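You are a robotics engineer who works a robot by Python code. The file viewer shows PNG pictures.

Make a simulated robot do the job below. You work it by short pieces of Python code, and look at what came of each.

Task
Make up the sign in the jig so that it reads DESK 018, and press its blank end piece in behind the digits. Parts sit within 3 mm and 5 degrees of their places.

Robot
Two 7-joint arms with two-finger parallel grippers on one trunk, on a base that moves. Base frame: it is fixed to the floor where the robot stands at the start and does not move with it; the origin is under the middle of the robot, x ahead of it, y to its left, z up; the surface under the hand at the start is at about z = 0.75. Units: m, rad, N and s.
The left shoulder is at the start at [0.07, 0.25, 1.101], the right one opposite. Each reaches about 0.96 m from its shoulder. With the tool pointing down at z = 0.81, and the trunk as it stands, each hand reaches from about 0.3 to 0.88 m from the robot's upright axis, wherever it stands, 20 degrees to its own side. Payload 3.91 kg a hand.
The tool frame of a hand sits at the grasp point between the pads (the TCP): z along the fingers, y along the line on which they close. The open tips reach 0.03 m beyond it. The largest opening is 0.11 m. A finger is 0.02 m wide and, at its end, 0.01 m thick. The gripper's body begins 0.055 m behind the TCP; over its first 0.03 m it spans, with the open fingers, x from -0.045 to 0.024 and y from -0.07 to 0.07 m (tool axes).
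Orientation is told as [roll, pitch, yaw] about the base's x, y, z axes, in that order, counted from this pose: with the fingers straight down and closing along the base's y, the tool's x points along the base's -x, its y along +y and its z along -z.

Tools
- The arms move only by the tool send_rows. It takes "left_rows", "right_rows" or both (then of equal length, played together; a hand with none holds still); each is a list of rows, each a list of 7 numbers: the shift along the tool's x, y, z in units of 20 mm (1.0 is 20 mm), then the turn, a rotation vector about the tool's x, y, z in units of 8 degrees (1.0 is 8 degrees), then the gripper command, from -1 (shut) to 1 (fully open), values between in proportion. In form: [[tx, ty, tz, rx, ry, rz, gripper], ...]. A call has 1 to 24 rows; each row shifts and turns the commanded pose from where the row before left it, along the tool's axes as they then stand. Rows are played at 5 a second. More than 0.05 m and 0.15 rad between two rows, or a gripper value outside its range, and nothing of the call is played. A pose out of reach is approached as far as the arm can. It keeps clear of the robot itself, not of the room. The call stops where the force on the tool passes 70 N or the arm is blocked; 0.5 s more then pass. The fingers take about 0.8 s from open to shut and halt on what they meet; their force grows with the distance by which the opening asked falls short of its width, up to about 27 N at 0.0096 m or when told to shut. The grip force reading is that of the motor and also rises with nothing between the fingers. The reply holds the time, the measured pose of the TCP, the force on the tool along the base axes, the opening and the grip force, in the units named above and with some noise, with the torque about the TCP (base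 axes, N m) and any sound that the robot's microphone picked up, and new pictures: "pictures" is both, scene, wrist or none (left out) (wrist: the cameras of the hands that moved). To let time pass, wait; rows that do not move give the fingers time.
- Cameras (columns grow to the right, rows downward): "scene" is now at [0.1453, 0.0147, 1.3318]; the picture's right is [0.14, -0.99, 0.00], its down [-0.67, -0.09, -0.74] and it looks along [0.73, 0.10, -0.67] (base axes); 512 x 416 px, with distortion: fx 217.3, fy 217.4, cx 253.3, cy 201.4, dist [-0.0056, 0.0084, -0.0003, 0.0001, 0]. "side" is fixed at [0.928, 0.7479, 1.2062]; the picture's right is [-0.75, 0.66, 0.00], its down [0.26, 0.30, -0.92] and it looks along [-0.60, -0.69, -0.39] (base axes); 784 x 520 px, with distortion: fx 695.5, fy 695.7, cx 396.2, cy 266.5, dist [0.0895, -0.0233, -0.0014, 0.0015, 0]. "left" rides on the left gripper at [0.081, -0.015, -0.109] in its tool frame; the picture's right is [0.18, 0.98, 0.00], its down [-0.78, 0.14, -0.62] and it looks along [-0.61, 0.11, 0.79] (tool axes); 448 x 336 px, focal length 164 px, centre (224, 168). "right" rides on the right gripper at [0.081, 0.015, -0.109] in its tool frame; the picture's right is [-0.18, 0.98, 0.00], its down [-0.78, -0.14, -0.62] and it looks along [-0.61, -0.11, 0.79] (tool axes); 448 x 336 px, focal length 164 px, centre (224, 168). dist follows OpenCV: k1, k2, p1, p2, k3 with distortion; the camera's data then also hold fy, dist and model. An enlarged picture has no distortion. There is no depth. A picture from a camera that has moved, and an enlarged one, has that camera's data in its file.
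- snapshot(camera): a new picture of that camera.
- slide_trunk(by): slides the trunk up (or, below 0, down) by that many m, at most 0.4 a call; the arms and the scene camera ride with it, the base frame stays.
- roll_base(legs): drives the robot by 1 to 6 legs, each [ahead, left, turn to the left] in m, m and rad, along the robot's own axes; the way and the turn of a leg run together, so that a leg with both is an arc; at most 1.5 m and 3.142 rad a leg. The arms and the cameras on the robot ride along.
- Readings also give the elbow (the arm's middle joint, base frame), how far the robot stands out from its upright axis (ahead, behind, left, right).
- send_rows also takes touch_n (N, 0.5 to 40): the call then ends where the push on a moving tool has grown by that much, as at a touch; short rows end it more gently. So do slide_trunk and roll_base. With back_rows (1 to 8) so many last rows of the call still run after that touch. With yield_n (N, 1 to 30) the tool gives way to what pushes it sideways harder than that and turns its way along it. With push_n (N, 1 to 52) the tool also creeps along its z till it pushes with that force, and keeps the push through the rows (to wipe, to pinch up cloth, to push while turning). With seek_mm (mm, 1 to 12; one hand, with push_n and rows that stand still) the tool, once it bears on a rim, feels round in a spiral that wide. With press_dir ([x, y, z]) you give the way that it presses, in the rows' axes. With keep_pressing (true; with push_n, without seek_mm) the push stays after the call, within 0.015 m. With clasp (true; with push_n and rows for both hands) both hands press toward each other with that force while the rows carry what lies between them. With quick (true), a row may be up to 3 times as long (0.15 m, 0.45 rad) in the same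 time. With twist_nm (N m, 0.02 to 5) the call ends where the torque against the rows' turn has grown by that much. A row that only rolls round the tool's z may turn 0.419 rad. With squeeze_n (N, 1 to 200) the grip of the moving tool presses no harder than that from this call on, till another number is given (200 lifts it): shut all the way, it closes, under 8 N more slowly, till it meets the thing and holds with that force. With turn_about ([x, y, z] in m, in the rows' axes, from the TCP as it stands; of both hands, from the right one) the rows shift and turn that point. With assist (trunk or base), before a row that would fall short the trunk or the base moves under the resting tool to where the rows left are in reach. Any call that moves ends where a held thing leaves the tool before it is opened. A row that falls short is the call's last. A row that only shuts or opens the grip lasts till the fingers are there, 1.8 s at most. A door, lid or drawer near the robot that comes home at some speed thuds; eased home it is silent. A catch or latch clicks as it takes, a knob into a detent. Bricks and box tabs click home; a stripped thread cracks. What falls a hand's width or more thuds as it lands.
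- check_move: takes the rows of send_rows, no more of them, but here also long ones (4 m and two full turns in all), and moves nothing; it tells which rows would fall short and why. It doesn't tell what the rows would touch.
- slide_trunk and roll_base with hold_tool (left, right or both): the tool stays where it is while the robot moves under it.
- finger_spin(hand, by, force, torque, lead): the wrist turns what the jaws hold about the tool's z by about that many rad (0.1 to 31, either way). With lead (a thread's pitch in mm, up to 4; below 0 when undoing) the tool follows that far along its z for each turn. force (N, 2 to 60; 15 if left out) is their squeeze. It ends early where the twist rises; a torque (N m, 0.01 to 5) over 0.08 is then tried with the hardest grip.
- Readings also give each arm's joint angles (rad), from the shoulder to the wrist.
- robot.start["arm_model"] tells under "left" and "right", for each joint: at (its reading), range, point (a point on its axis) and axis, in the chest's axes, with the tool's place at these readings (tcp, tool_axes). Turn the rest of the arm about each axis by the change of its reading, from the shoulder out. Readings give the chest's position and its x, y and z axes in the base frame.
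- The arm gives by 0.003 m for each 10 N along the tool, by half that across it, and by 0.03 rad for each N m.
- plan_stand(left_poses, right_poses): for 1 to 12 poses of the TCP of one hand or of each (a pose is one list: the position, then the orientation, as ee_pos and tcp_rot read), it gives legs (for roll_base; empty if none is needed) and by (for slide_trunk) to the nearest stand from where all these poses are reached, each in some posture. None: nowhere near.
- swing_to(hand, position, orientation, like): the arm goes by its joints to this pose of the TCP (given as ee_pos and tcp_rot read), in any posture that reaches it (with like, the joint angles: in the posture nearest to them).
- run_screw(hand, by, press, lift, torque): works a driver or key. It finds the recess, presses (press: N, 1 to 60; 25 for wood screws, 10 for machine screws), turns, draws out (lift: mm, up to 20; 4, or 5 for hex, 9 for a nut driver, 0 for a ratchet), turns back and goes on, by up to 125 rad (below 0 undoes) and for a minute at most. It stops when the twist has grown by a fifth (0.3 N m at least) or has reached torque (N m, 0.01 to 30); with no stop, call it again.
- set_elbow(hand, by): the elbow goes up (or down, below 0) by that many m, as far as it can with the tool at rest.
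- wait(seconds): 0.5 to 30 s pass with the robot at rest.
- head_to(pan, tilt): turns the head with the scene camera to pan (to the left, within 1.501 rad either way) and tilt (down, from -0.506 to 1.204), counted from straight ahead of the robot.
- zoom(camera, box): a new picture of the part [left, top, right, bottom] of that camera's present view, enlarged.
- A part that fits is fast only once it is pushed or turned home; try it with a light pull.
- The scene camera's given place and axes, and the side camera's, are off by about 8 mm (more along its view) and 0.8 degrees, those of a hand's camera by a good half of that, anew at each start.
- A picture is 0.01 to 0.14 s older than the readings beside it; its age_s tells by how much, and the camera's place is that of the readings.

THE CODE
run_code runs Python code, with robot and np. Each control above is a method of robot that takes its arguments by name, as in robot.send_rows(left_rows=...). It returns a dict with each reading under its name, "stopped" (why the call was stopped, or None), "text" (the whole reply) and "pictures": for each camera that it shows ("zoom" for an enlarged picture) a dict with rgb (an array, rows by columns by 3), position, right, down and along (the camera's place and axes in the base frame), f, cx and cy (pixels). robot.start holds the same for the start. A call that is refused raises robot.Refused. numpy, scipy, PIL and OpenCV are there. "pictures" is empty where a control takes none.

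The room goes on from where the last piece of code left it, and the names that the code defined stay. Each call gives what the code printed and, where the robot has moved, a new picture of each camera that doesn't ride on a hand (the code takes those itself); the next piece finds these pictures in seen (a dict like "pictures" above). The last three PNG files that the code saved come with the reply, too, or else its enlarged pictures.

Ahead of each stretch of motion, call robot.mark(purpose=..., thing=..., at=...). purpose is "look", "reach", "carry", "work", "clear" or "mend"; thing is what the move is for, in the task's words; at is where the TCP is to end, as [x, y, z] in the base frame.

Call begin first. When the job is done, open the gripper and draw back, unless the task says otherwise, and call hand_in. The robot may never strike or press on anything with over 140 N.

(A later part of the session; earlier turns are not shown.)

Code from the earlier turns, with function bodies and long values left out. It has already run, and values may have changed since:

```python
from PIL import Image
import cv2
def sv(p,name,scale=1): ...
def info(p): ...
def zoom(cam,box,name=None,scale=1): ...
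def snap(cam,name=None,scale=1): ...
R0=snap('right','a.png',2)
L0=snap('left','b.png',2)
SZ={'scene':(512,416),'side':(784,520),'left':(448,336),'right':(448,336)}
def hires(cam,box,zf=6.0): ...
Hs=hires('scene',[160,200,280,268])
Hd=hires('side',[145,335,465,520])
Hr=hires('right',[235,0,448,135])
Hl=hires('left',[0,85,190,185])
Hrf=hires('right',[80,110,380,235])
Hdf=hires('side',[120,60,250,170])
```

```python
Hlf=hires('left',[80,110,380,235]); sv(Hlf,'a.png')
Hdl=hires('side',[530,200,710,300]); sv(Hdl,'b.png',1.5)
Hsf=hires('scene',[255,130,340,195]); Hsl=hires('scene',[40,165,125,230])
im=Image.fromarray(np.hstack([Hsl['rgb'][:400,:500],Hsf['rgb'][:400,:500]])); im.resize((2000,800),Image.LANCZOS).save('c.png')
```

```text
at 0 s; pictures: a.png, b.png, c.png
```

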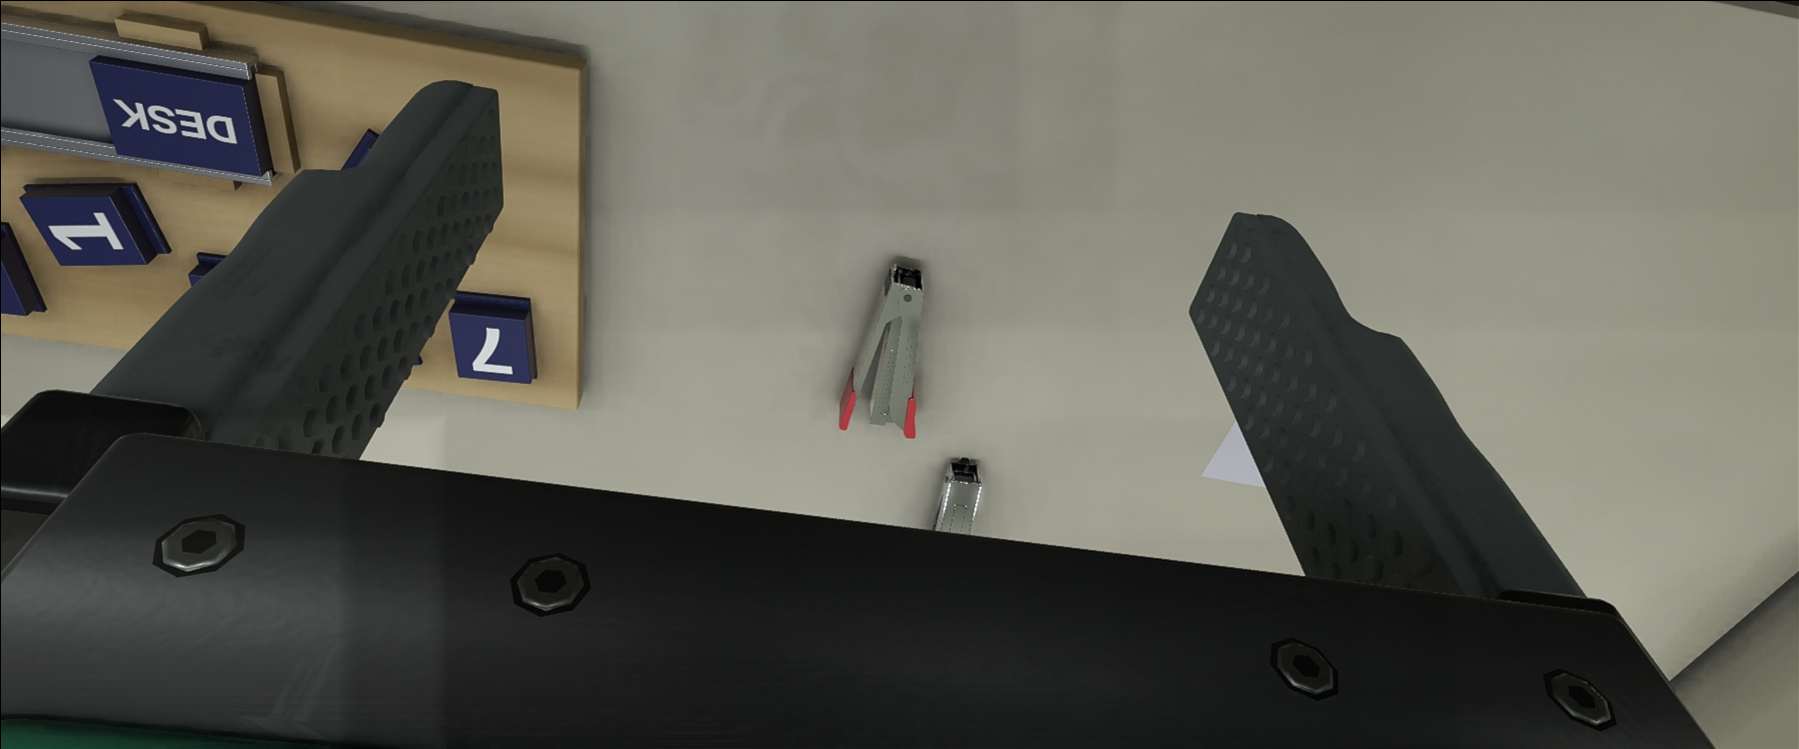

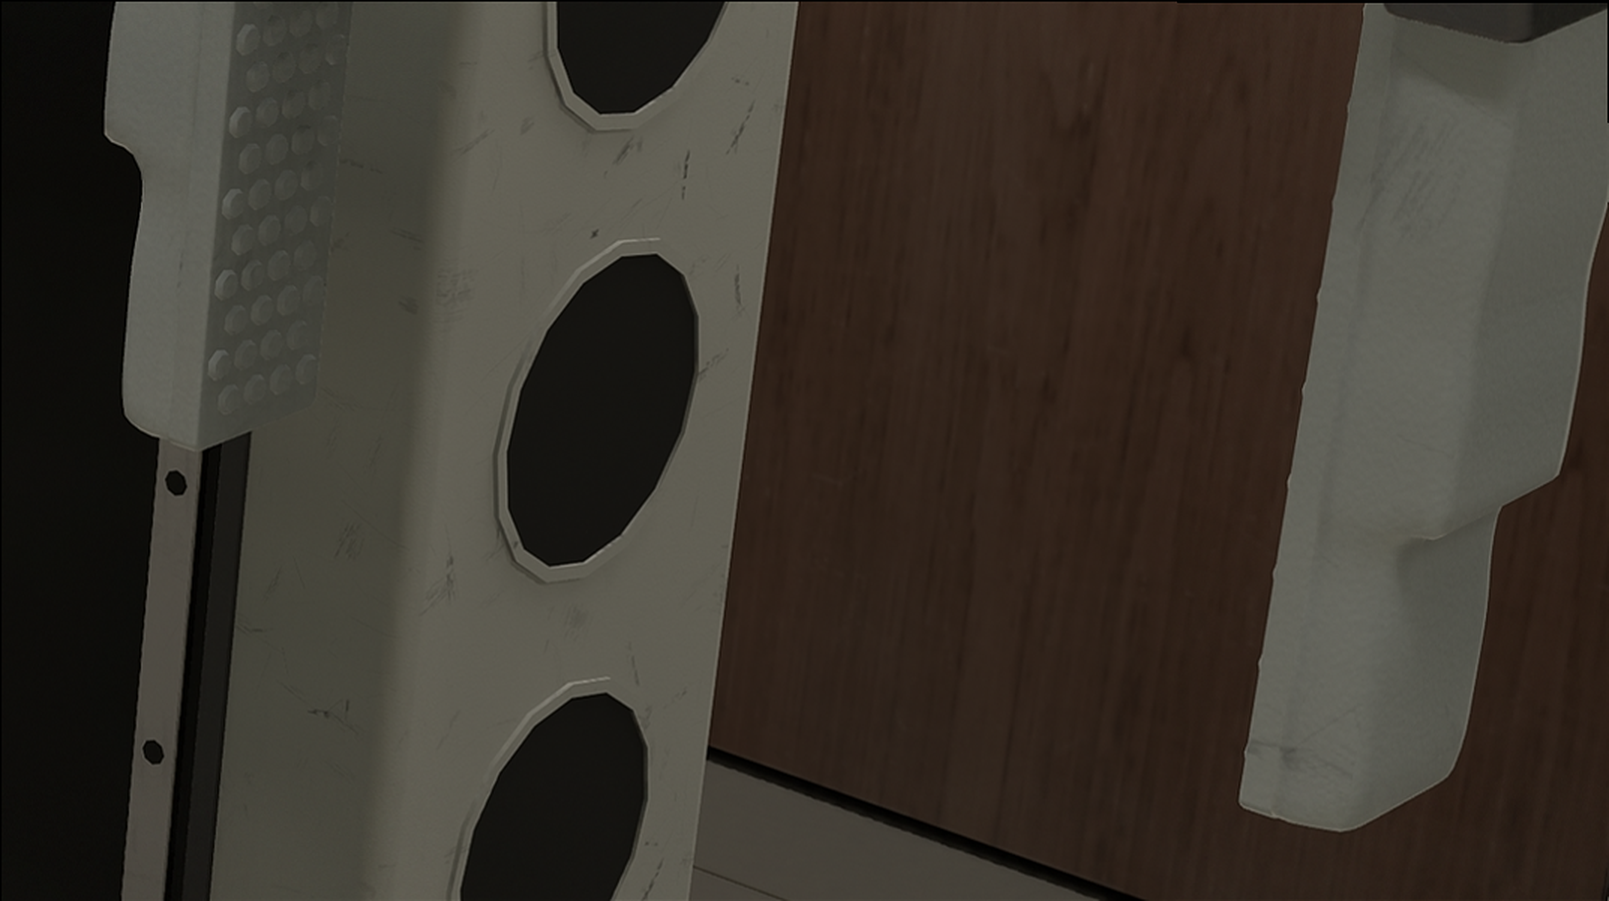

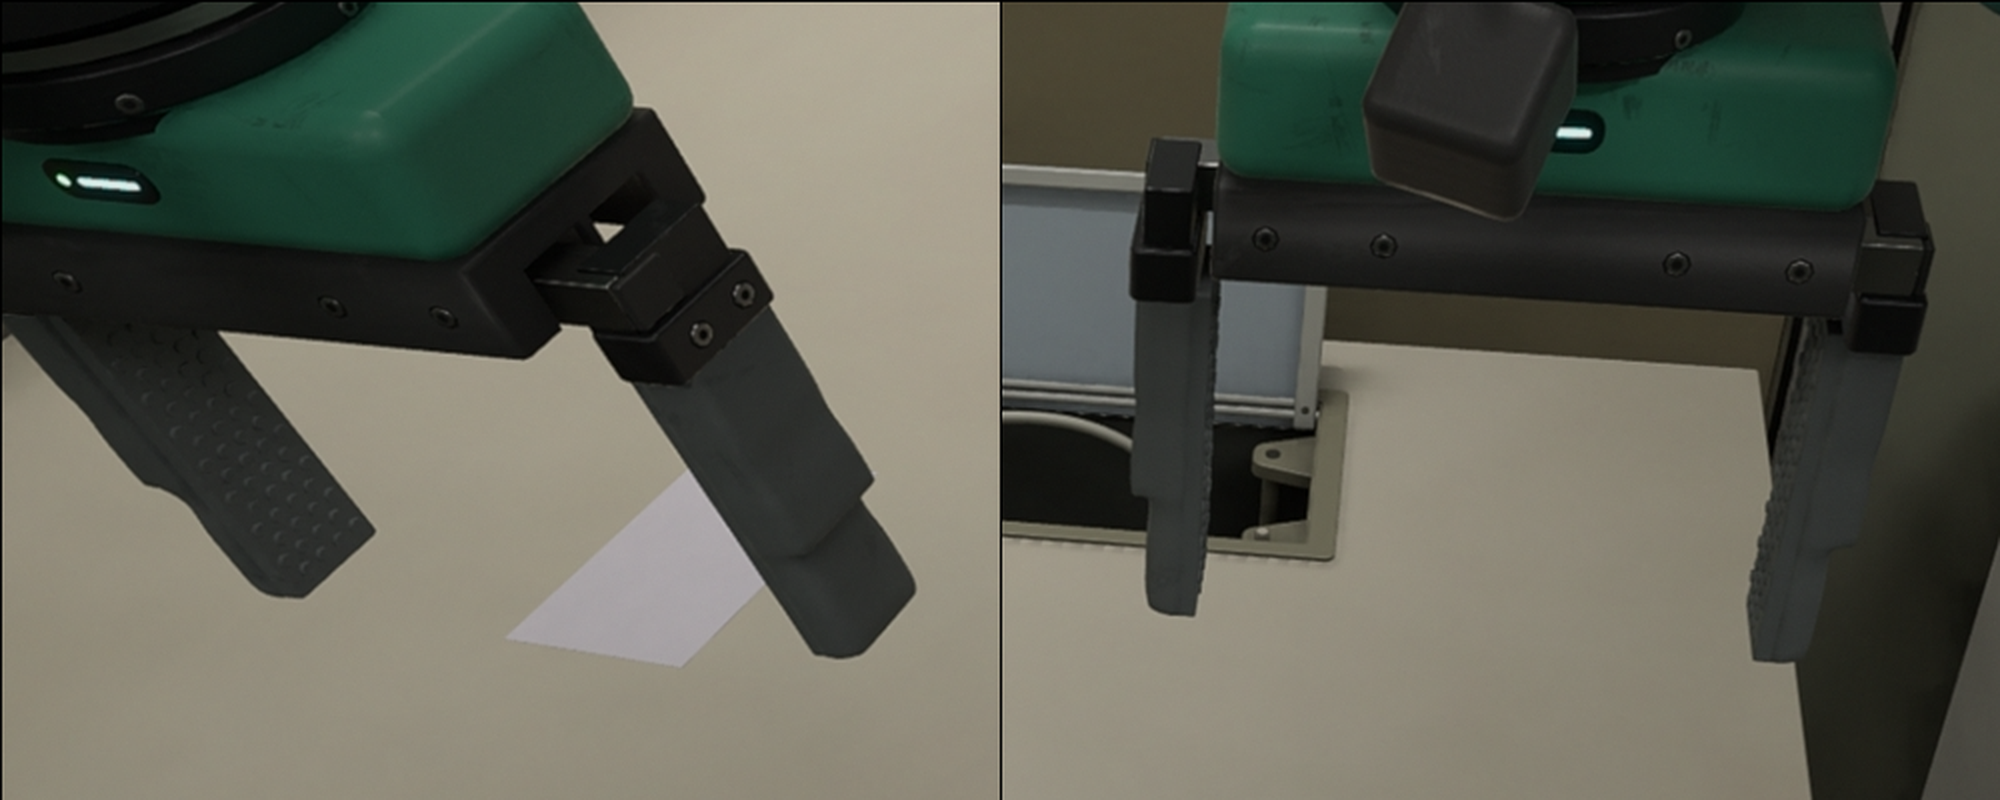

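```python
from scipy.spatial.transform import Rotation as Rot
from scipy.optimize import least_squares
R0m=np.diag([-1.,1,-1])
def Rtool(rpy): return Rot.from_euler('xyz',rpy).as_matrix()@R0m
def camR(p):
    M=np.array([p['right'],p['down'],p['along']],float); U,_,Vt=np.linalg.svd(M); return U@Vt
CAL={c:np.zeros(6) for c in SZ}
def cpose(p,cal=None):
    d=(cal or CAL)[p['cam']]; R=camR(p)
    return Rot.from_rotvec(d[3:]).as_matrix()@R, np.array(p['position'])+R.T@d[:3]
def proj(p,X,cal=None):
    R,c=cpose(p,cal); Y=(np.asarray(X)-c)@R.T
    return np.stack([p['f']*Y[...,0]/Y[...,2]+p['cx'],p['f']*Y[...,1]/Y[...,2]+p['cy']],-1)
def back(p,uv,z,cal=None):
    R,c=cpose(p,cal); d=R.T@np.array([(uv[0]-p['cx'])/p['f'],(uv[1]-p['cy'])/p['f'],1]); return c+d*(z-c[2])/d[2]
def us(uv,s): return (np.array(uv,float)+.5)/s-.5
O={}
O['s']=(Hs,2,{'7':dict(TL=(335,145),TR=(435,151),BR=(402,236),BL=(298,230)),'0':dict(TL=(497,158),TR=(600,150),BR=(595,231),BL=(488,241)),'3':dict(TL=(662,177),TR=(764,185),BR=(736,271),BL=(630,262)),'1':dict(TL=(906,278),TR=(902,360),BR=(777,364),BL=(784,282)),'6':dict(TL=(997,212),TR=(1101,220),BR=(1086,306),BL=(978,298)),'8':dict(TL=(312,369),TR=(401,307),BR=(480,369),BL=(390,432)),'b':dict(TL=(1172,263),TR=(1295,271),BR=(1280,405),BL=(1150,396)),'D':dict(TL=(545,393),TR=(725,413),BR=(692,521),BL=(502,499)),'board':dict(TL=(314,116),TR=(1343,219),BR=(1285,694),BL=(82,546)),'rail':dict(TR=(1257,466),BR=(1236,617),BL=(497,529),TL=(554,387))})
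O['d']=(Hd,1,{'7':dict(TR=(945,957),TL=(1075,1062),BL=(1261,946),BR=(1128,847)),'0':dict(TR=(724,815),TL=(873,884),BL=(1023,761),BR=(875,693)),'3':dict(TR=(596,632),TL=(696,719),BL=(880,628),BR=(777,546)),'6':dict(TR=(312,373),TL=(398,444),BL=(571,368),BR=(484,300)),'1':dict(TL=(605,432),BL=(742,503),BR=(870,423),TR=(735,355)),'8':dict(TR=(1226,739),TL=(1419,720),BL=(1393,588),BR=(1207,605)),'b':dict(TR=(235,220),TL=(327,294),BL=(559,199),BR=(465,130)),'D':dict(TR=(999,386),TL=(1166,510),BL=(1330,430),BR=(1156,314)),'board':dict(TR=(51,309),BR=(792,29),BL=(1871,757)),'rail':dict(TR=(563,115),BR=(770,37),TL=(1138,548),BL=(1360,440))})
O['r']=(Hr,1,{'7':dict(TL=(967,586),TR=(868,603),BR=(904,493),BL=(1009,475)),'0':dict(TL=(810,611),TR=(714,648),BR=(716,552),BL=(816,516)),'3':dict(TL=(654,638),TR=(564,653),BR=(585,548),BL=(679,534)),'6':dict(TL=(362,686),TR=(278,702),BR=(279,602),BL=(368,586)),'1':dict(TL=(433,593),TR=(426,503),BR=(539,462),BL=(539,554)),'8':dict(TL=(1002,302),TR=(905,412),BR=(826,362),BL=(919,247)),'b':dict(TL=(216,678),TR=(119,696),BR=(104,553),BL=(211,532)),'D':dict(TL=(765,346),TR=(589,378),BR=(617,234),BL=(807,196)),'board':dict(TR=(91,770),TL=(968,630),BL=(1252,3),BR=(49,263)),'rail':dict(TR=(114,490),BR=(104,314),BL=(803,167),TL=(748,369))})
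O['l']=(Hl,1.5,{'7':dict(TL=(1515,800),TR=(1407,790),BR=(1393,694),BL=(1508,705)),'6':dict(TL=(760,697),TR=(640,686),BR=(586,577),BL=(707,587)),'1':dict(TL=(807,623),TR=(750,520),BR=(882,516),BL=(940,622)),'b':dict(TL=(526,631),TR=(384,615),BR=(280,444),BL=(436,463)),'D':dict(TL=(1112,488),TR=(893,455),BR=(853,317),BL=(1084,354)),'board':dict(BR=(74,69),BL=(1591,329),TL=(1586,838),TR=(427,685)),'rail':dict(BR=(144,164),TR=(261,369),BL=(1090,321),TL=(1124,501))})
# mean poses
def meanpose(h,n=8):
    rs=[robot.snapshot(camera='scene') for _ in range(n)]
    return rs
rs=meanpose('right',1); print(rs[0].keys())
S=robot.start
PR=(np.array(S['right_ee_pos']),Rtool(S['right_tcp_rot'])); PL=(np.array(S['left_ee_pos']),Rtool(S['left_tcp_rot']))
# finger obs: pic, pose, width, sx, sy, uv
FO=[(Hrf,PR,.1102,1,-1,(430,230)),(Hrf,PR,.1102,-1,-1,(483,333)),(Hrf,PR,.1102,1,1,(1209,104)),(Hrf,PR,.1102,-1,1,(1203,225)),
(Hlf,PL,.1102,1,-1,(498,90)),(Hlf,PL,.1102,-1,-1,(503,208)),(Hlf,PL,.1102,1,1,(1236,212)),(Hlf,PL,.1102,-1,1,(1188,313)),
(Hdf,PR,.1102,-1,-1,us((405,720),1.5)),(Hdf,PR,.1102,1,-1,us((537,699),1.5)),(Hdf,PR,.1102,-1,1,us((788,872),1.5)),
(Hdl,PL,.1102,-1,-1,us((198,451),1.5)),(Hdl,PL,.1102,1,-1,us((315,409),1.5)),(Hdl,PL,.1102,-1,1,us((1238,804),1.5)),
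(Hsl,PL,.1102,1,1,us((304,598),2)),(Hsl,PL,.1102,-1,1,us((377,531),2)),(Hsl,PL,.1102,1,-1,us((815,656),2)),
(Hsf,PR,.1102,1,1,us((195,616),2)),(Hsf,PR,.1102,1,-1,us((753,661),2)),(Hsf,PR,.1102,-1,-1,us((747,598),2))]
CS=dict(TL=(1,1),TR=(1,-1),BL=(-1,1),BR=(-1,-1))
names=['7','0','3','1','6','8','b','D','board','rail']
P0={}
for n in names:
    c={k:back(Hs,us(v,2),0.775) for k,v in O['s'][2][n].items()}
    m=sum(c.values())/4; u=c['TL']+c['TR']-c['BL']-c['BR']
    P0[n+'x'],P0[n+'y'],P0[n+'a']=m[0],m[1],np.arctan2(u[1],u[0])
P0.update(th=.036,tw=.03,tz=.775,bh=.055,bw=.036,bz=.775,Dh=.036,Dw=.05,Dz=.777,boardh=.16,boardw=.3,boardz=.762,railh=.05,railw=.19,railz=.77,fw=.01,ft=.03,fd=0.)
for c in SZ:
    for i in range(6): P0[c+str(i)]=0.
keys=list(P0)
def pt(P,n,u,l,z):
    a=P[n+'a']; return np.array([P[n+'x']+u*np.cos(a)-l*np.sin(a),P[n+'y']+u*np.sin(a)+l*np.cos(a),z])
def corner(P,n,k):
    t='t' if n.isdigit() else n
    return pt(P,n,CS[k][0]*P[t+'h']/2,CS[k][1]*P[t+'w']/2,P[t+'z'])
def res(x,verbose=False):
    P=dict(zip(keys,x)); cal={c:np.array([P[c+str(i)] for i in range(6)]) for c in SZ}; r=[]
    for kk,(p,s,ob) in O.items():
        X=[];U=[]
        for n,cs in ob.items():
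            for k,uv in cs.items(): X.append(corner(P,n,k));U.append(us(uv,s))
        e=proj(p,np.array(X),cal)-np.array(U); r+=list(e.ravel()/ (1.2 if p['cam']=='side' else 0.8))
        if verbose: print(kk,e.std(),abs(e).max())
    for p,(t,R),w,sx,sy,uv in FO:
        X=t+R@np.array([sx*P['fw'],sy*(w/2+P['fd']),P['ft']]); e=proj(p,X,cal)-uv
        dist=np.linalg.norm(X-p['position']); sg=np.hypot(1,0.0003*p['f']/dist); r+=list(e/sg)
        if verbose: print(p['cam'],e.round(1),round(sg,1))
    for c in SZ:
        k=1 if c in('scene','side') else .55
        r+=list(cal[c][:3]/(0.005*k))+list(cal[c][3:]/(0.008*k))
    r+=[(P['fw']-.01)/.001,(P['ft']-.03)/.003,P['fd']/.001]
    return np.array(r)
sol=least_squares(res,[P0[k] for k in keys],x_scale=0.01,loss='soft_l1',f_scale=2); res(sol.x,True)
P=dict(zip(keys,sol.x)); sd=np.sqrt(np.diag(np.linalg.inv(sol.jac.T@sol.jac)))
for k,s in zip(keys,sd): print(k,round(np.degrees(P[k]),2) if k.endswith('a') else round(P[k],4),round(s,4),end=' | ')
```

```text
dict_keys(['stopped', 'text', 'taken', 'pictures'])
s 0.6322016381574698 2.2486216045846845
d 0.938847122769631 2.9033809487802955
r 1.2804559505765325 4.470601217480066
l 0.9556275079556853 2.58172899045951
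right [-0.1 -1.4] 2.0
right [ 0.7 -0.7] 1.9
right [ 0.5 -0.9] 2.1
right [1.3 0.4] 2.0
left [1.3 0.1] 2.1
left [ 1.7 -1.2] 2.0
left [-1.2  0.7] 2.0
left [-0.1 -1. ] 1.9
side [-2.3 -0.5] 1.7
side [-1.  -0.7] 1.7
side [-0.1 -1.8] 1.9
side [-1.5  0.7] 2.2
side [-0.1 -2.5] 2.2
side [0.6 0.8] 2.4
scene [0.  0.6] 1.2
scene [0.7 0.4] 1.2
scene [ 0.1 -0.3] 1.2
scene [ 0.4 -0.4] 1.2
scene [ 0.2 -1.2] 1.2
scene [0.1 1.7] 1.2
7x 0.6472 0.0003 | 7y 0.3296 0.0002 | 7a 2.87 0.0038 | 0x 0.652 0.0003 | 0y 0.275 0.0002 | 0a 15.26 0.0044 | 3x 0.647 0.0003 | 3y 0.2257 0.0002 | 3a 0.81 0.0042 | 1x 0.6155 0.0003 | 1y 0.1741 0.0002 | 1a -78.98 0.0038 | 6x 0.6467 0.0003 | 6y 0.1217 0.0002 | 6a 1.93 0.0041 | 8x 0.5803 0.0003 | 8y 0.2957 0.0002 | 8a 57.74 0.0035 | bx 0.6262 0.0003 | by 0.0646 0.0002 | ba 1.68 0.0032 | Dx 0.557 0.0003 | Dy 0.2238 0.0002 | Da -0.14 0.0026 | boardx 0.6019 0.0003 | boardy 0.1999 0.0002 | boarda -0.05 0.0009 | railx 0.557 0.0003 | raily 0.1499 0.0002 | raila -0.05 0.0011 | th 0.0357 0.0001 | tw 0.0312 0.0001 | tz 0.7774 0.002 | bh 0.0509 0.0002 | bw 0.0362 0.0002 | bz 0.7775 0.002 | Dh 0.0361 0.0001 | Dw 0.0514 0.0002 | Dz 0.7806 0.002 | boardh 0.1688 0.0002 | boardw 0.329 0.0002 | boardz 0.766 0.002 | railh 0.0493 0.0001 | railw 0.1995 0.0002 | railz 0.7757 0.002 | fw 0.0097 0.0001 | ft 0.0266 0.002 | fd 0.0007 0.0001 | scene0 0.002 0.0012 | scene1 -0.0038 0.0017 | scene2 -0.0142 0.0014 | scene3 -0.0001 0.0014 | scene4 0.021 0.0018 | scene5 -0.0031 0.0006 | side0 -0.0 0.001 | side1 -0.0025 0.002 | side2 -0.0032 0.001 | side3 -0.0042 0.001 | side4 0.0028 0.0012 | side5 -0.0042 0.0006 | left0 -0.0013 0.0002 | left1 0.0026 0.0013 | left2 0.0054 0.0016 | left3 -0.0028 0.0013 | left4 -0.0006 0.0009 | left5 0.0011 0.0007 | right0 0.0059 0.0002 | right1 -0.0004 0.0012 | right2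 0.0135 0.0016 | right3 0.0013 0.0012 | right4 -0.0039 0.0011 | right5 0.0013 0.0007 |
at 0 s; pictures: none, as the robot has not moved
```

```python
def crop(p,box,name,s=3,gamma=1.0):
    a=p['rgb'][box[1]:box[3],box[0]:box[2]]
    if gamma!=1: a=(255*(a/255.)**gamma).astype(np.uint8)
    Image.fromarray(a).resize((int(a.shape[1]*s),int(a.shape[0]*s)),Image.BICUBIC).save(name)
crop(Hd,[200,110,600,370],'a.png',4,0.6)
crop(Hd,[540,10,980,290],'b.png',4,0.8)
crop(Hd,[1080,390,1440,620],'c.png',4,0.6)
```

```text
at 0 s; pictures: a.png, b.png, c.png
```

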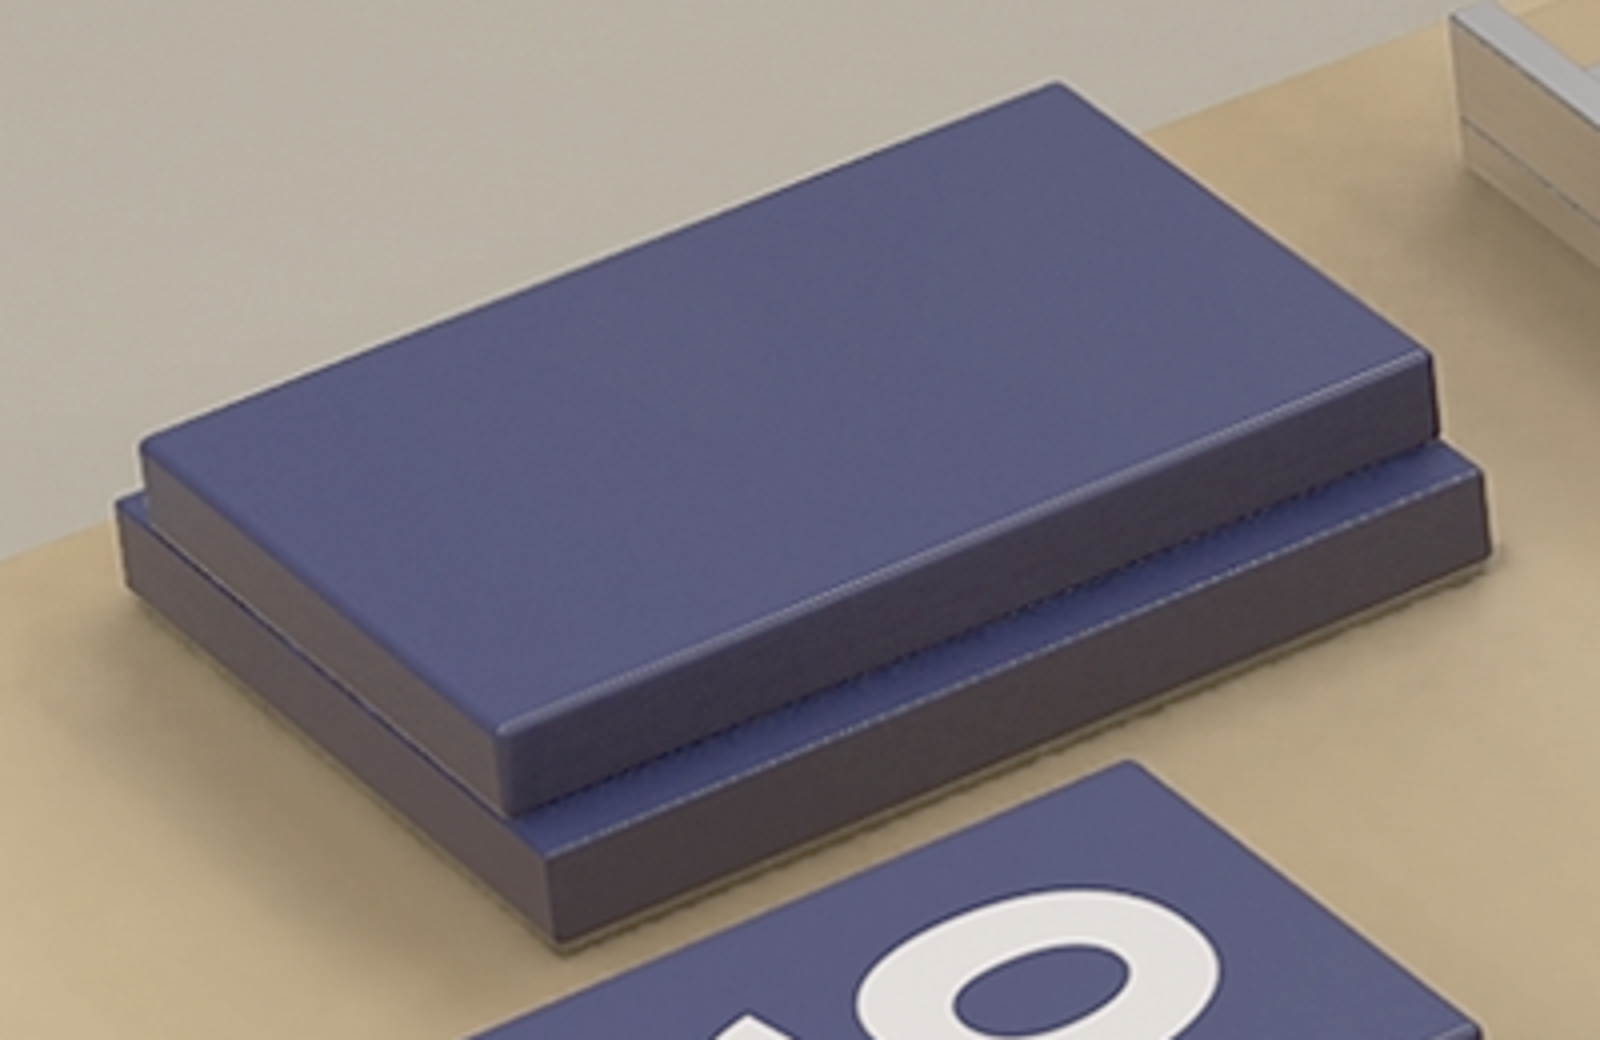

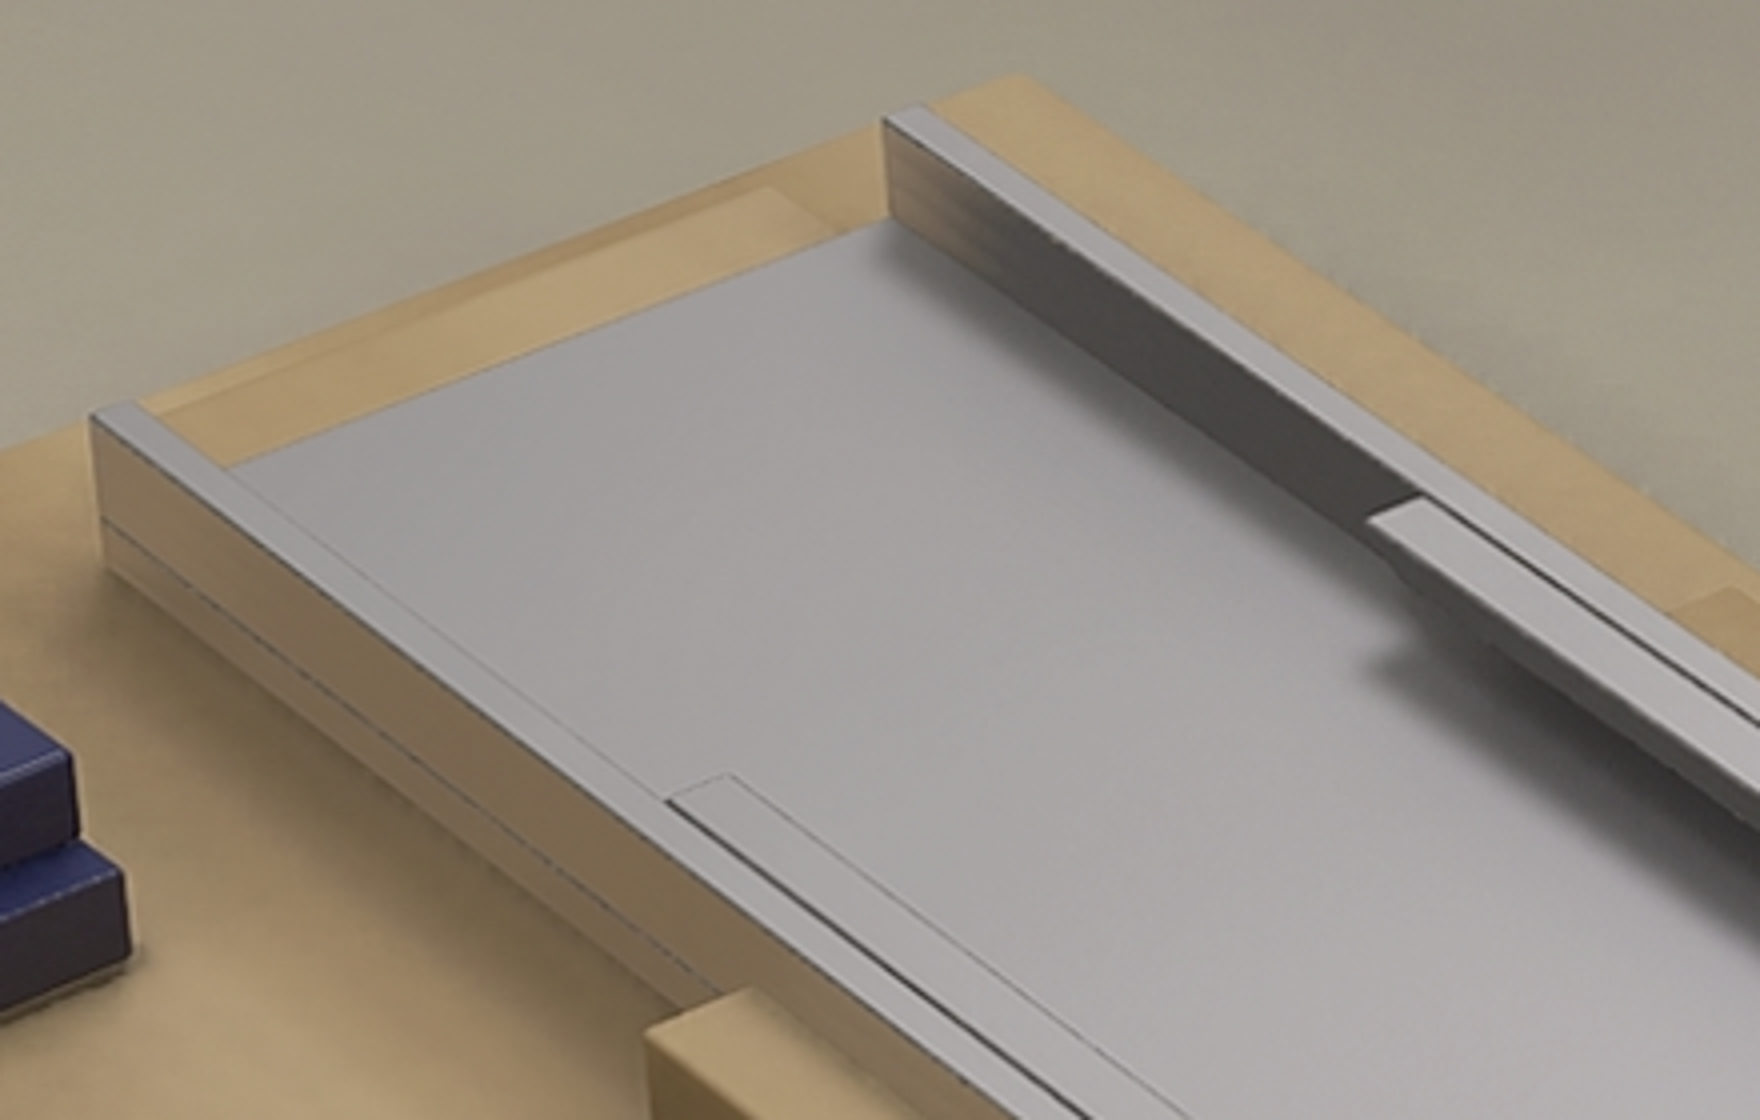

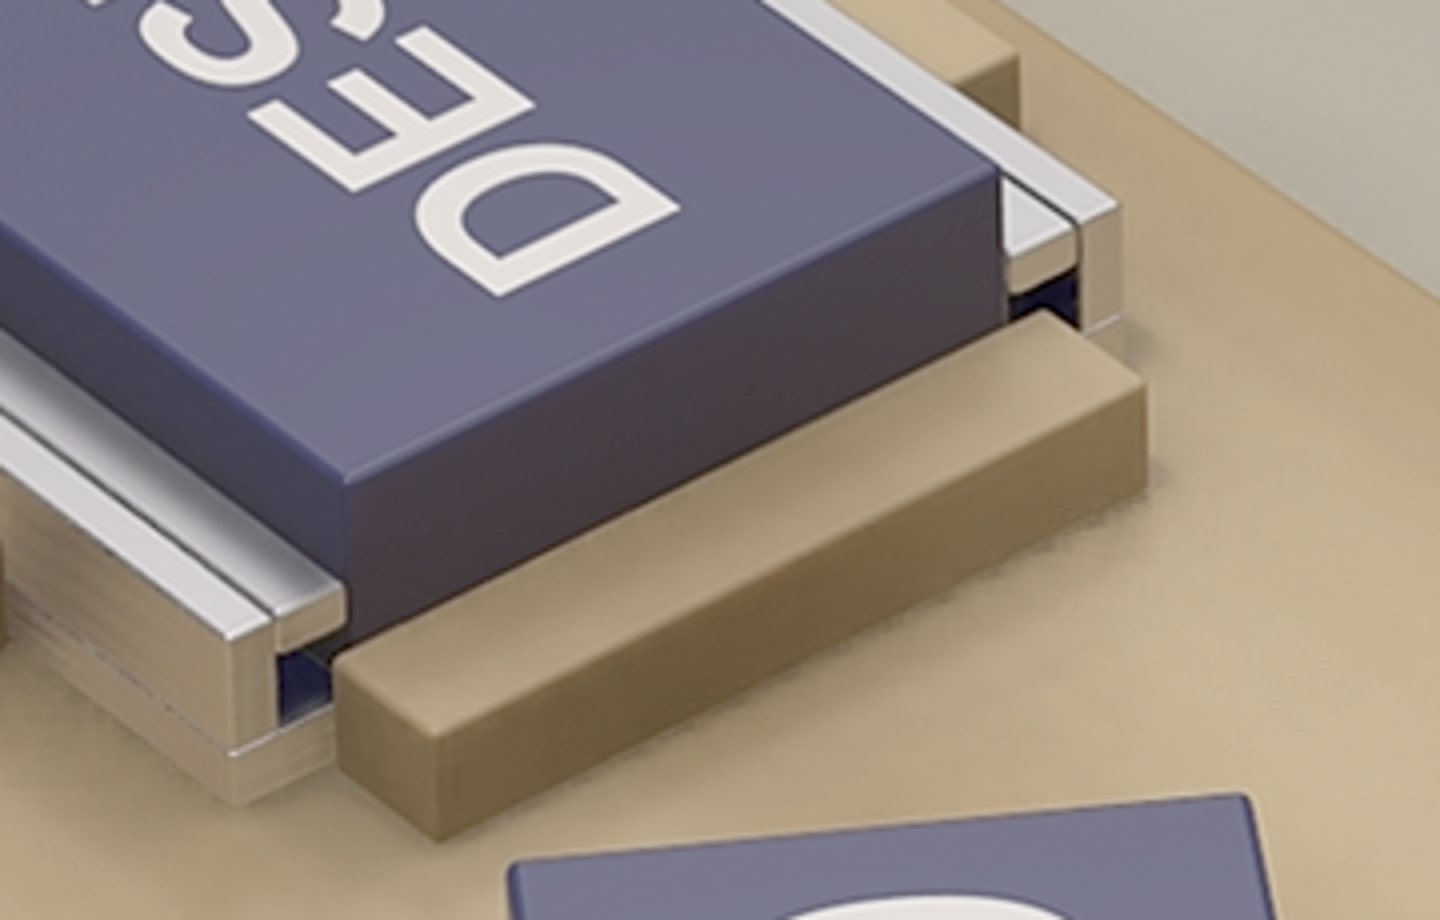

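```python
def res2(x):
    r=res(x); return np.r_[r,(x[keys.index('ft')]-.03)/.0002]
sol=least_squares(res2,sol.x,x_scale=0.01,loss='soft_l1',f_scale=2)
P=dict(zip(keys,sol.x)); CAL={c:np.array([P[c+str(i)] for i in range(6)]) for c in SZ}
for k in keys: print(k,round(np.degrees(P[k]),2) if k.endswith('a') else round(P[k],4),end=' | ')
print()
def cr(box,s,uv): return us(uv,s)+np.array(box[:2])
def zat(p,uv,xy):
    return least_squares(lambda z:proj(p,[xy[0],xy[1],z[0]])-uv,[0.77]).x[0]
def loc(n,X):
    a=P[n+'a'];d=X[:2]-[P[n+'x'],P[n+'y']]; return np.round(1000*np.array([d@[np.cos(a),np.sin(a)],d@[-np.sin(a),np.cos(a)]]),2)
B=[540,10]
for nm,uv in dict(far_out=(90,415),far_in=(134,400),near_in=(882,119),near_out=(922,105),lipn0=(1424,495),lipn1=(1366,519),lipf0=(664,801),lipf1=(731,773)).items():
    print(nm,back(Hd,cr(B,4,uv),P['railz']).round(4))
X=back(Hd,cr(B,4,(90,415)),P['railz']); print('floor z',zat(Hd,cr(B,4,(101,519)),X),'board',zat(Hd,cr(B,4,(105,567)),X))
B=[1080,390]
for nm,uv in dict(far_out=(230,638),far_in=(276,617),lip=(345,585),near_in=(1080,224),near_out=(1119,204)).items():
    print(nm,back(Hd,cr(B,4,uv),P['railz']).round(4))
X=back(Hd,cr(B,4,(276,617)),P['railz']); print('lip under',zat(Hd,cr(B,4,(278,655)),X),zat(Hd,cr(B,4,(280,731)),X))
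B=[200,110]
for uv in [(128,590),(560,945),(1494,555)]: print('blank base',loc('b',back(Hd,cr(B,4,uv),P['boardz'])),loc('b',back(Hd,cr(B,4,uv),P['boardz']+.001)))
X=back(Hd,cr(B,4,(502,728)),P['bz']); zz=zat(Hd,cr(B,4,(509,820)),X);print('step z',zz)
for uv in [(114,503),(549,858),(1484,468)]: print('blank step',loc('b',back(Hd,cr(B,4,uv),zz)))
X=back(Hd,cr(B,4,(549,858)),zz);print(zat(Hd,cr(B,4,(559,943)),X))
for n,uvs in {'8':[(1229,810),(1424,790)],'0':[(709,881),(860,957),(1043,801)],'6':[(298,430),(384,502),(595,407)],'3':[(580,694),(681,784),(905,671)]}.items():
    print(n,[loc(n,back(Hd,uv,P['boardz'])) for uv in uvs])
def ortho(p,c,z,ang=0,size=(0.06,0.06),ppm=10000):
    W,H=int(size[0]*ppm),int(size[1]*ppm)
    l,u=np.meshgrid(-(np.arange(W)-(W-1)/2)/ppm,-(np.arange(H)-(H-1)/2)/ppm)
    X=np.stack([c[0]+u*np.cos(ang)-l*np.sin(ang),c[1]+u*np.sin(ang)+l*np.cos(ang),np.full_like(u,z)],-1)
    uv=proj(p,X).astype(np.float32); return cv2.remap(p['rgb'],uv[...,0],uv[...,1],cv2.INTER_CUBIC)
im=np.vstack([np.hstack([ortho(p,(P[n+'x'],P[n+'y']),P['tz'],P[n+'a'],(.045,.05)) for n in '0183']) for p in (Hd,Hr)])
Image.fromarray(im).save('a.png')
```

```text
7x 0.6472 | 7y 0.3296 | 7a 2.86 | 0x 0.6519 | 0y 0.275 | 0a 15.26 | 3x 0.6469 | 3y 0.2257 | 3a 0.81 | 1x 0.6155 | 1y 0.1741 | 1a -78.98 | 6x 0.6467 | 6y 0.1217 | 6a 1.93 | 8x 0.5802 | 8y 0.2957 | 8a 57.73 | bx 0.6262 | by 0.0646 | ba 1.68 | Dx 0.557 | Dy 0.2238 | Da -0.14 | boardx 0.6019 | boardy 0.1999 | boarda -0.05 | railx 0.557 | raily 0.1499 | raila -0.05 | th 0.0357 | tw 0.0312 | tz 0.7741 | bh 0.0509 | bw 0.0362 | bz 0.7742 | Dh 0.0361 | Dw 0.0514 | Dz 0.7772 | boardh 0.1688 | boardw 0.329 | boardz 0.7627 | railh 0.0493 | railw 0.1995 | railz 0.7724 | fw 0.0097 | ft 0.03 | fd 0.0007 | scene0 0.002 | scene1 -0.0014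 | scene2 -0.012 | scene3 -0.0 | scene4 0.021 | scene5 -0.0031 | side0 -0.0 | side1 0.0005 | side2 -0.0019 | side3 -0.0041 | side4 0.0028 | side5 -0.0042 | left0 -0.0013 | left1 0.0006 | left2 0.008 | left3 -0.0029 | left4 -0.0006 | left5 0.0011 | right0 0.0059 | right1 -0.0025 | right2 0.0161 | right3 0.0013 | right4 -0.0039 | right5 0.0013 | 
far_out [0.5815 0.0496 0.7724]
far_in [0.579  0.0497 0.7724]
near_in [0.534  0.0496 0.7724]
near_out [0.5316 0.0497 0.7724]
lipn0 [0.5343 0.1021 0.7724]
lipn1 [0.5379 0.1022 0.7724]
lipf0 [0.5792 0.1024 0.7724]
lipf1 [0.5753 0.1022 0.7724]
floor z 0.7662126895819868 board 0.7633641223609829
far_out [0.5819 0.2496 0.7724]
far_in [0.5795 0.2497 0.7724]
lip [0.5758 0.2498 0.7724]
near_in [0.5347 0.2498 0.7724]
near_out [0.5323 0.2497 0.7724]
lip under 0.7703950979352785 0.7664291086046157
blank base [ 24.59 -24.22] [ 25.26 -22.65]
blank base [24.51 19.48] [25.18 20.96]
blank base [-26.76  19.4 ] [-25.97  20.87]
step z 0.769058223645125
blank step [ 25.57 -22.13]
blank step [25.5  21.71]
blank step [-25.66  21.37]
0.7643161858085871
8 [array([ 21.22, -15.8 ]), array([21.28, 15.97])]
0 [array([ 21.45, -16.68]), array([21.45, 14.99]), array([-22.58,  15.01])]
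6 [array([ 21.73, -16.76]), array([21.49, 14.68]), array([-22.43,  14.57])]
3 [array([ 21.59, -16.6 ]), array([21.38, 15.01]), array([-22.49,  14.98])]
at 0 s; pictures: a.png
```

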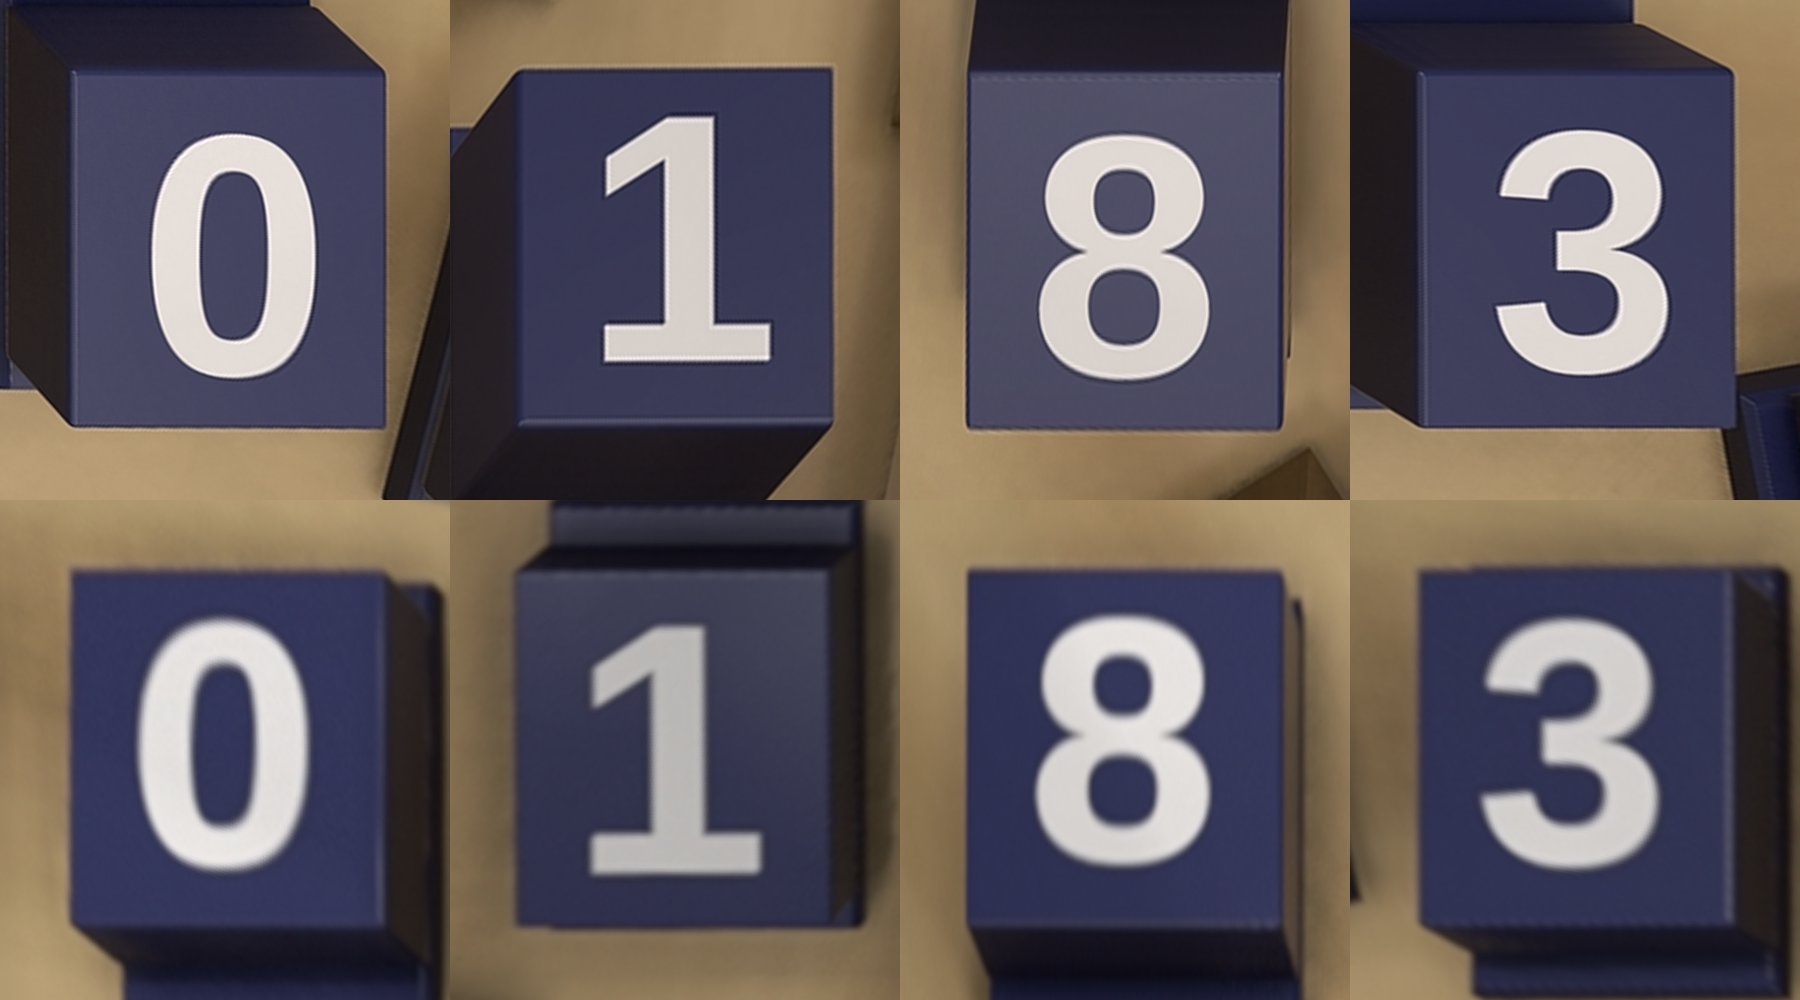

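```python
ST=dict(robot.start)
CMD={h:(np.array(ST[h+'_ee_pos']),Rtool(ST[h+'_tcp_rot'])) for h in('left','right')}
GR={'left':1.,'right':1.}
def gw(w): return float(np.clip(2*w/0.11-1,-1,1))
def meas(h='left'): return np.array(ST[h+'_ee_pos']),Rtool(ST[h+'_tcp_rot'])
def Ry(deg): return Rtool([0,0,np.radians(deg)])
def path(p0,pts,rad=0.02):
    Q=[np.array(p0,float)]+[np.array(p,float) for p in pts]; out=[Q[0]]
    for i in range(1,len(Q)-1):
        a,b=Q[i-1]-Q[i],Q[i+1]-Q[i]; la,lb=np.linalg.norm(a),np.linalg.norm(b)
        A=Q[i]+a/la*min(rad,la*.5);Bq=Q[i]+b/lb*min(rad,lb*.5)
        out+=[(1-t)**2*A+2*t*(1-t)*Q[i]+t*t*Bq for t in np.linspace(0,1,12)]
    out.append(Q[-1]); out=np.array(out); s=np.r_[0,np.cumsum(np.linalg.norm(np.diff(out,axis=0),axis=1)+1e-12)]
    return out,s
def mkrows(h,pts,R1=None,g=None,v=0.03,w=0.12,n=None,rot=(0,1),start=None,rad=0.02,ease=True):
    p0,Ra=start or CMD[h]; R1=Ra if R1 is None else R1; g=GR[h] if g is None else g
    out,s=path(p0,pts,rad); rv=Rot.from_matrix(Ra.T@R1).as_rotvec()
    for N in ([n] if n else range(2,25)):
        t=np.arange(1,N+1)/N; e=(0.35*t+0.65*(1-np.cos(np.pi*t))/2) if ease else t
        rows=[];p,R=p0,Ra
        for k in e:
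            q=np.array([np.interp(k*s[-1],s,out[:,j]) for j in range(3)])
            Rq=Ra@Rot.from_rotvec(rv*np.clip((k-rot[0])/(rot[1]-rot[0]),0,1)).as_matrix()
            rows.append([*(R.T@(q-p)/0.02),*(Rot.from_matrix(R.T@Rq).as_rotvec()/np.radians(8)),g]);p,R=q,Rq
        A=np.array(rows)
        if np.linalg.norm(A[:,:3],axis=1).max()*.02<=v and np.linalg.norm(A[:,3:6],axis=1).max()*np.radians(8)<=w: break
    return A.tolist(),(p,R),g
def rep(r,h='left'):
    print('t',r['time_s'],'stop:',r['stopped'],'pos',r[h+'_ee_pos'],'rpy°',np.degrees(r[h+'_tcp_rot']).round(2),'F',r[h+'_force'],'T',r[h+'_torque'],'w',r[h+'_grip_width'],'gf',r[h+'_grasp_force'])
    for k in r:
        if k not in robot.start: print('  ',k,r[k])
def send(h,rows,end=None,**kw):
    r=robot.send_rows(**{h+'_rows':rows},**kw); ST.update(r); GR[h]=rows[-1][6]
    CMD[h]=end if (end is not None and not r['stopped']) else meas(h)
    rep(r,h); return r
def go(pts,R1=None,g=None,h='left',kw={},**k):
    rows,end,g=mkrows(h,pts,R1,g,**k); return send(h,rows,end,**kw)
# dry check
seq=[((.652,.275,.83),15.3),((.652,.275,.796),15.3),((.557,.082,.81),0),((.557,.16,.799),0),((.6155,.174,.83),-79),((.6155,.174,.796),-79),((.557,.082,.81),0),((.58,.296,.796),57.7),((.557,.082,.81),0),((.626,.065,.8),1.7),((.557,.076,.803),90)]
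p,R=CMD['left'];rows=[]
for q,a in seq:
    q=np.array(q);Rq=Ry(a);rows.append([*(R.T@(q-p)/0.02),*(Rot.from_matrix(R.T@Rq).as_rotvec()/np.radians(8)),0]);p,R=q,Rq
print(robot.check_move(left_rows=np.array(rows).tolist())['text'])
print(robot.check_move(right_rows=mkrows('right',[(.55,-.2,1.048)])[0])['text'])
```

```text
left hand would fall short: row 10, 11 (row 10: the arm would meet the other arm; short by 0.072 m and 0.017 rad; the last pose is in reach with the trunk moved by 0.05 m; with assist the robot looks for a place from which the rows are in reach)
every row is in reach
at 0 s; pictures: scene, side
```

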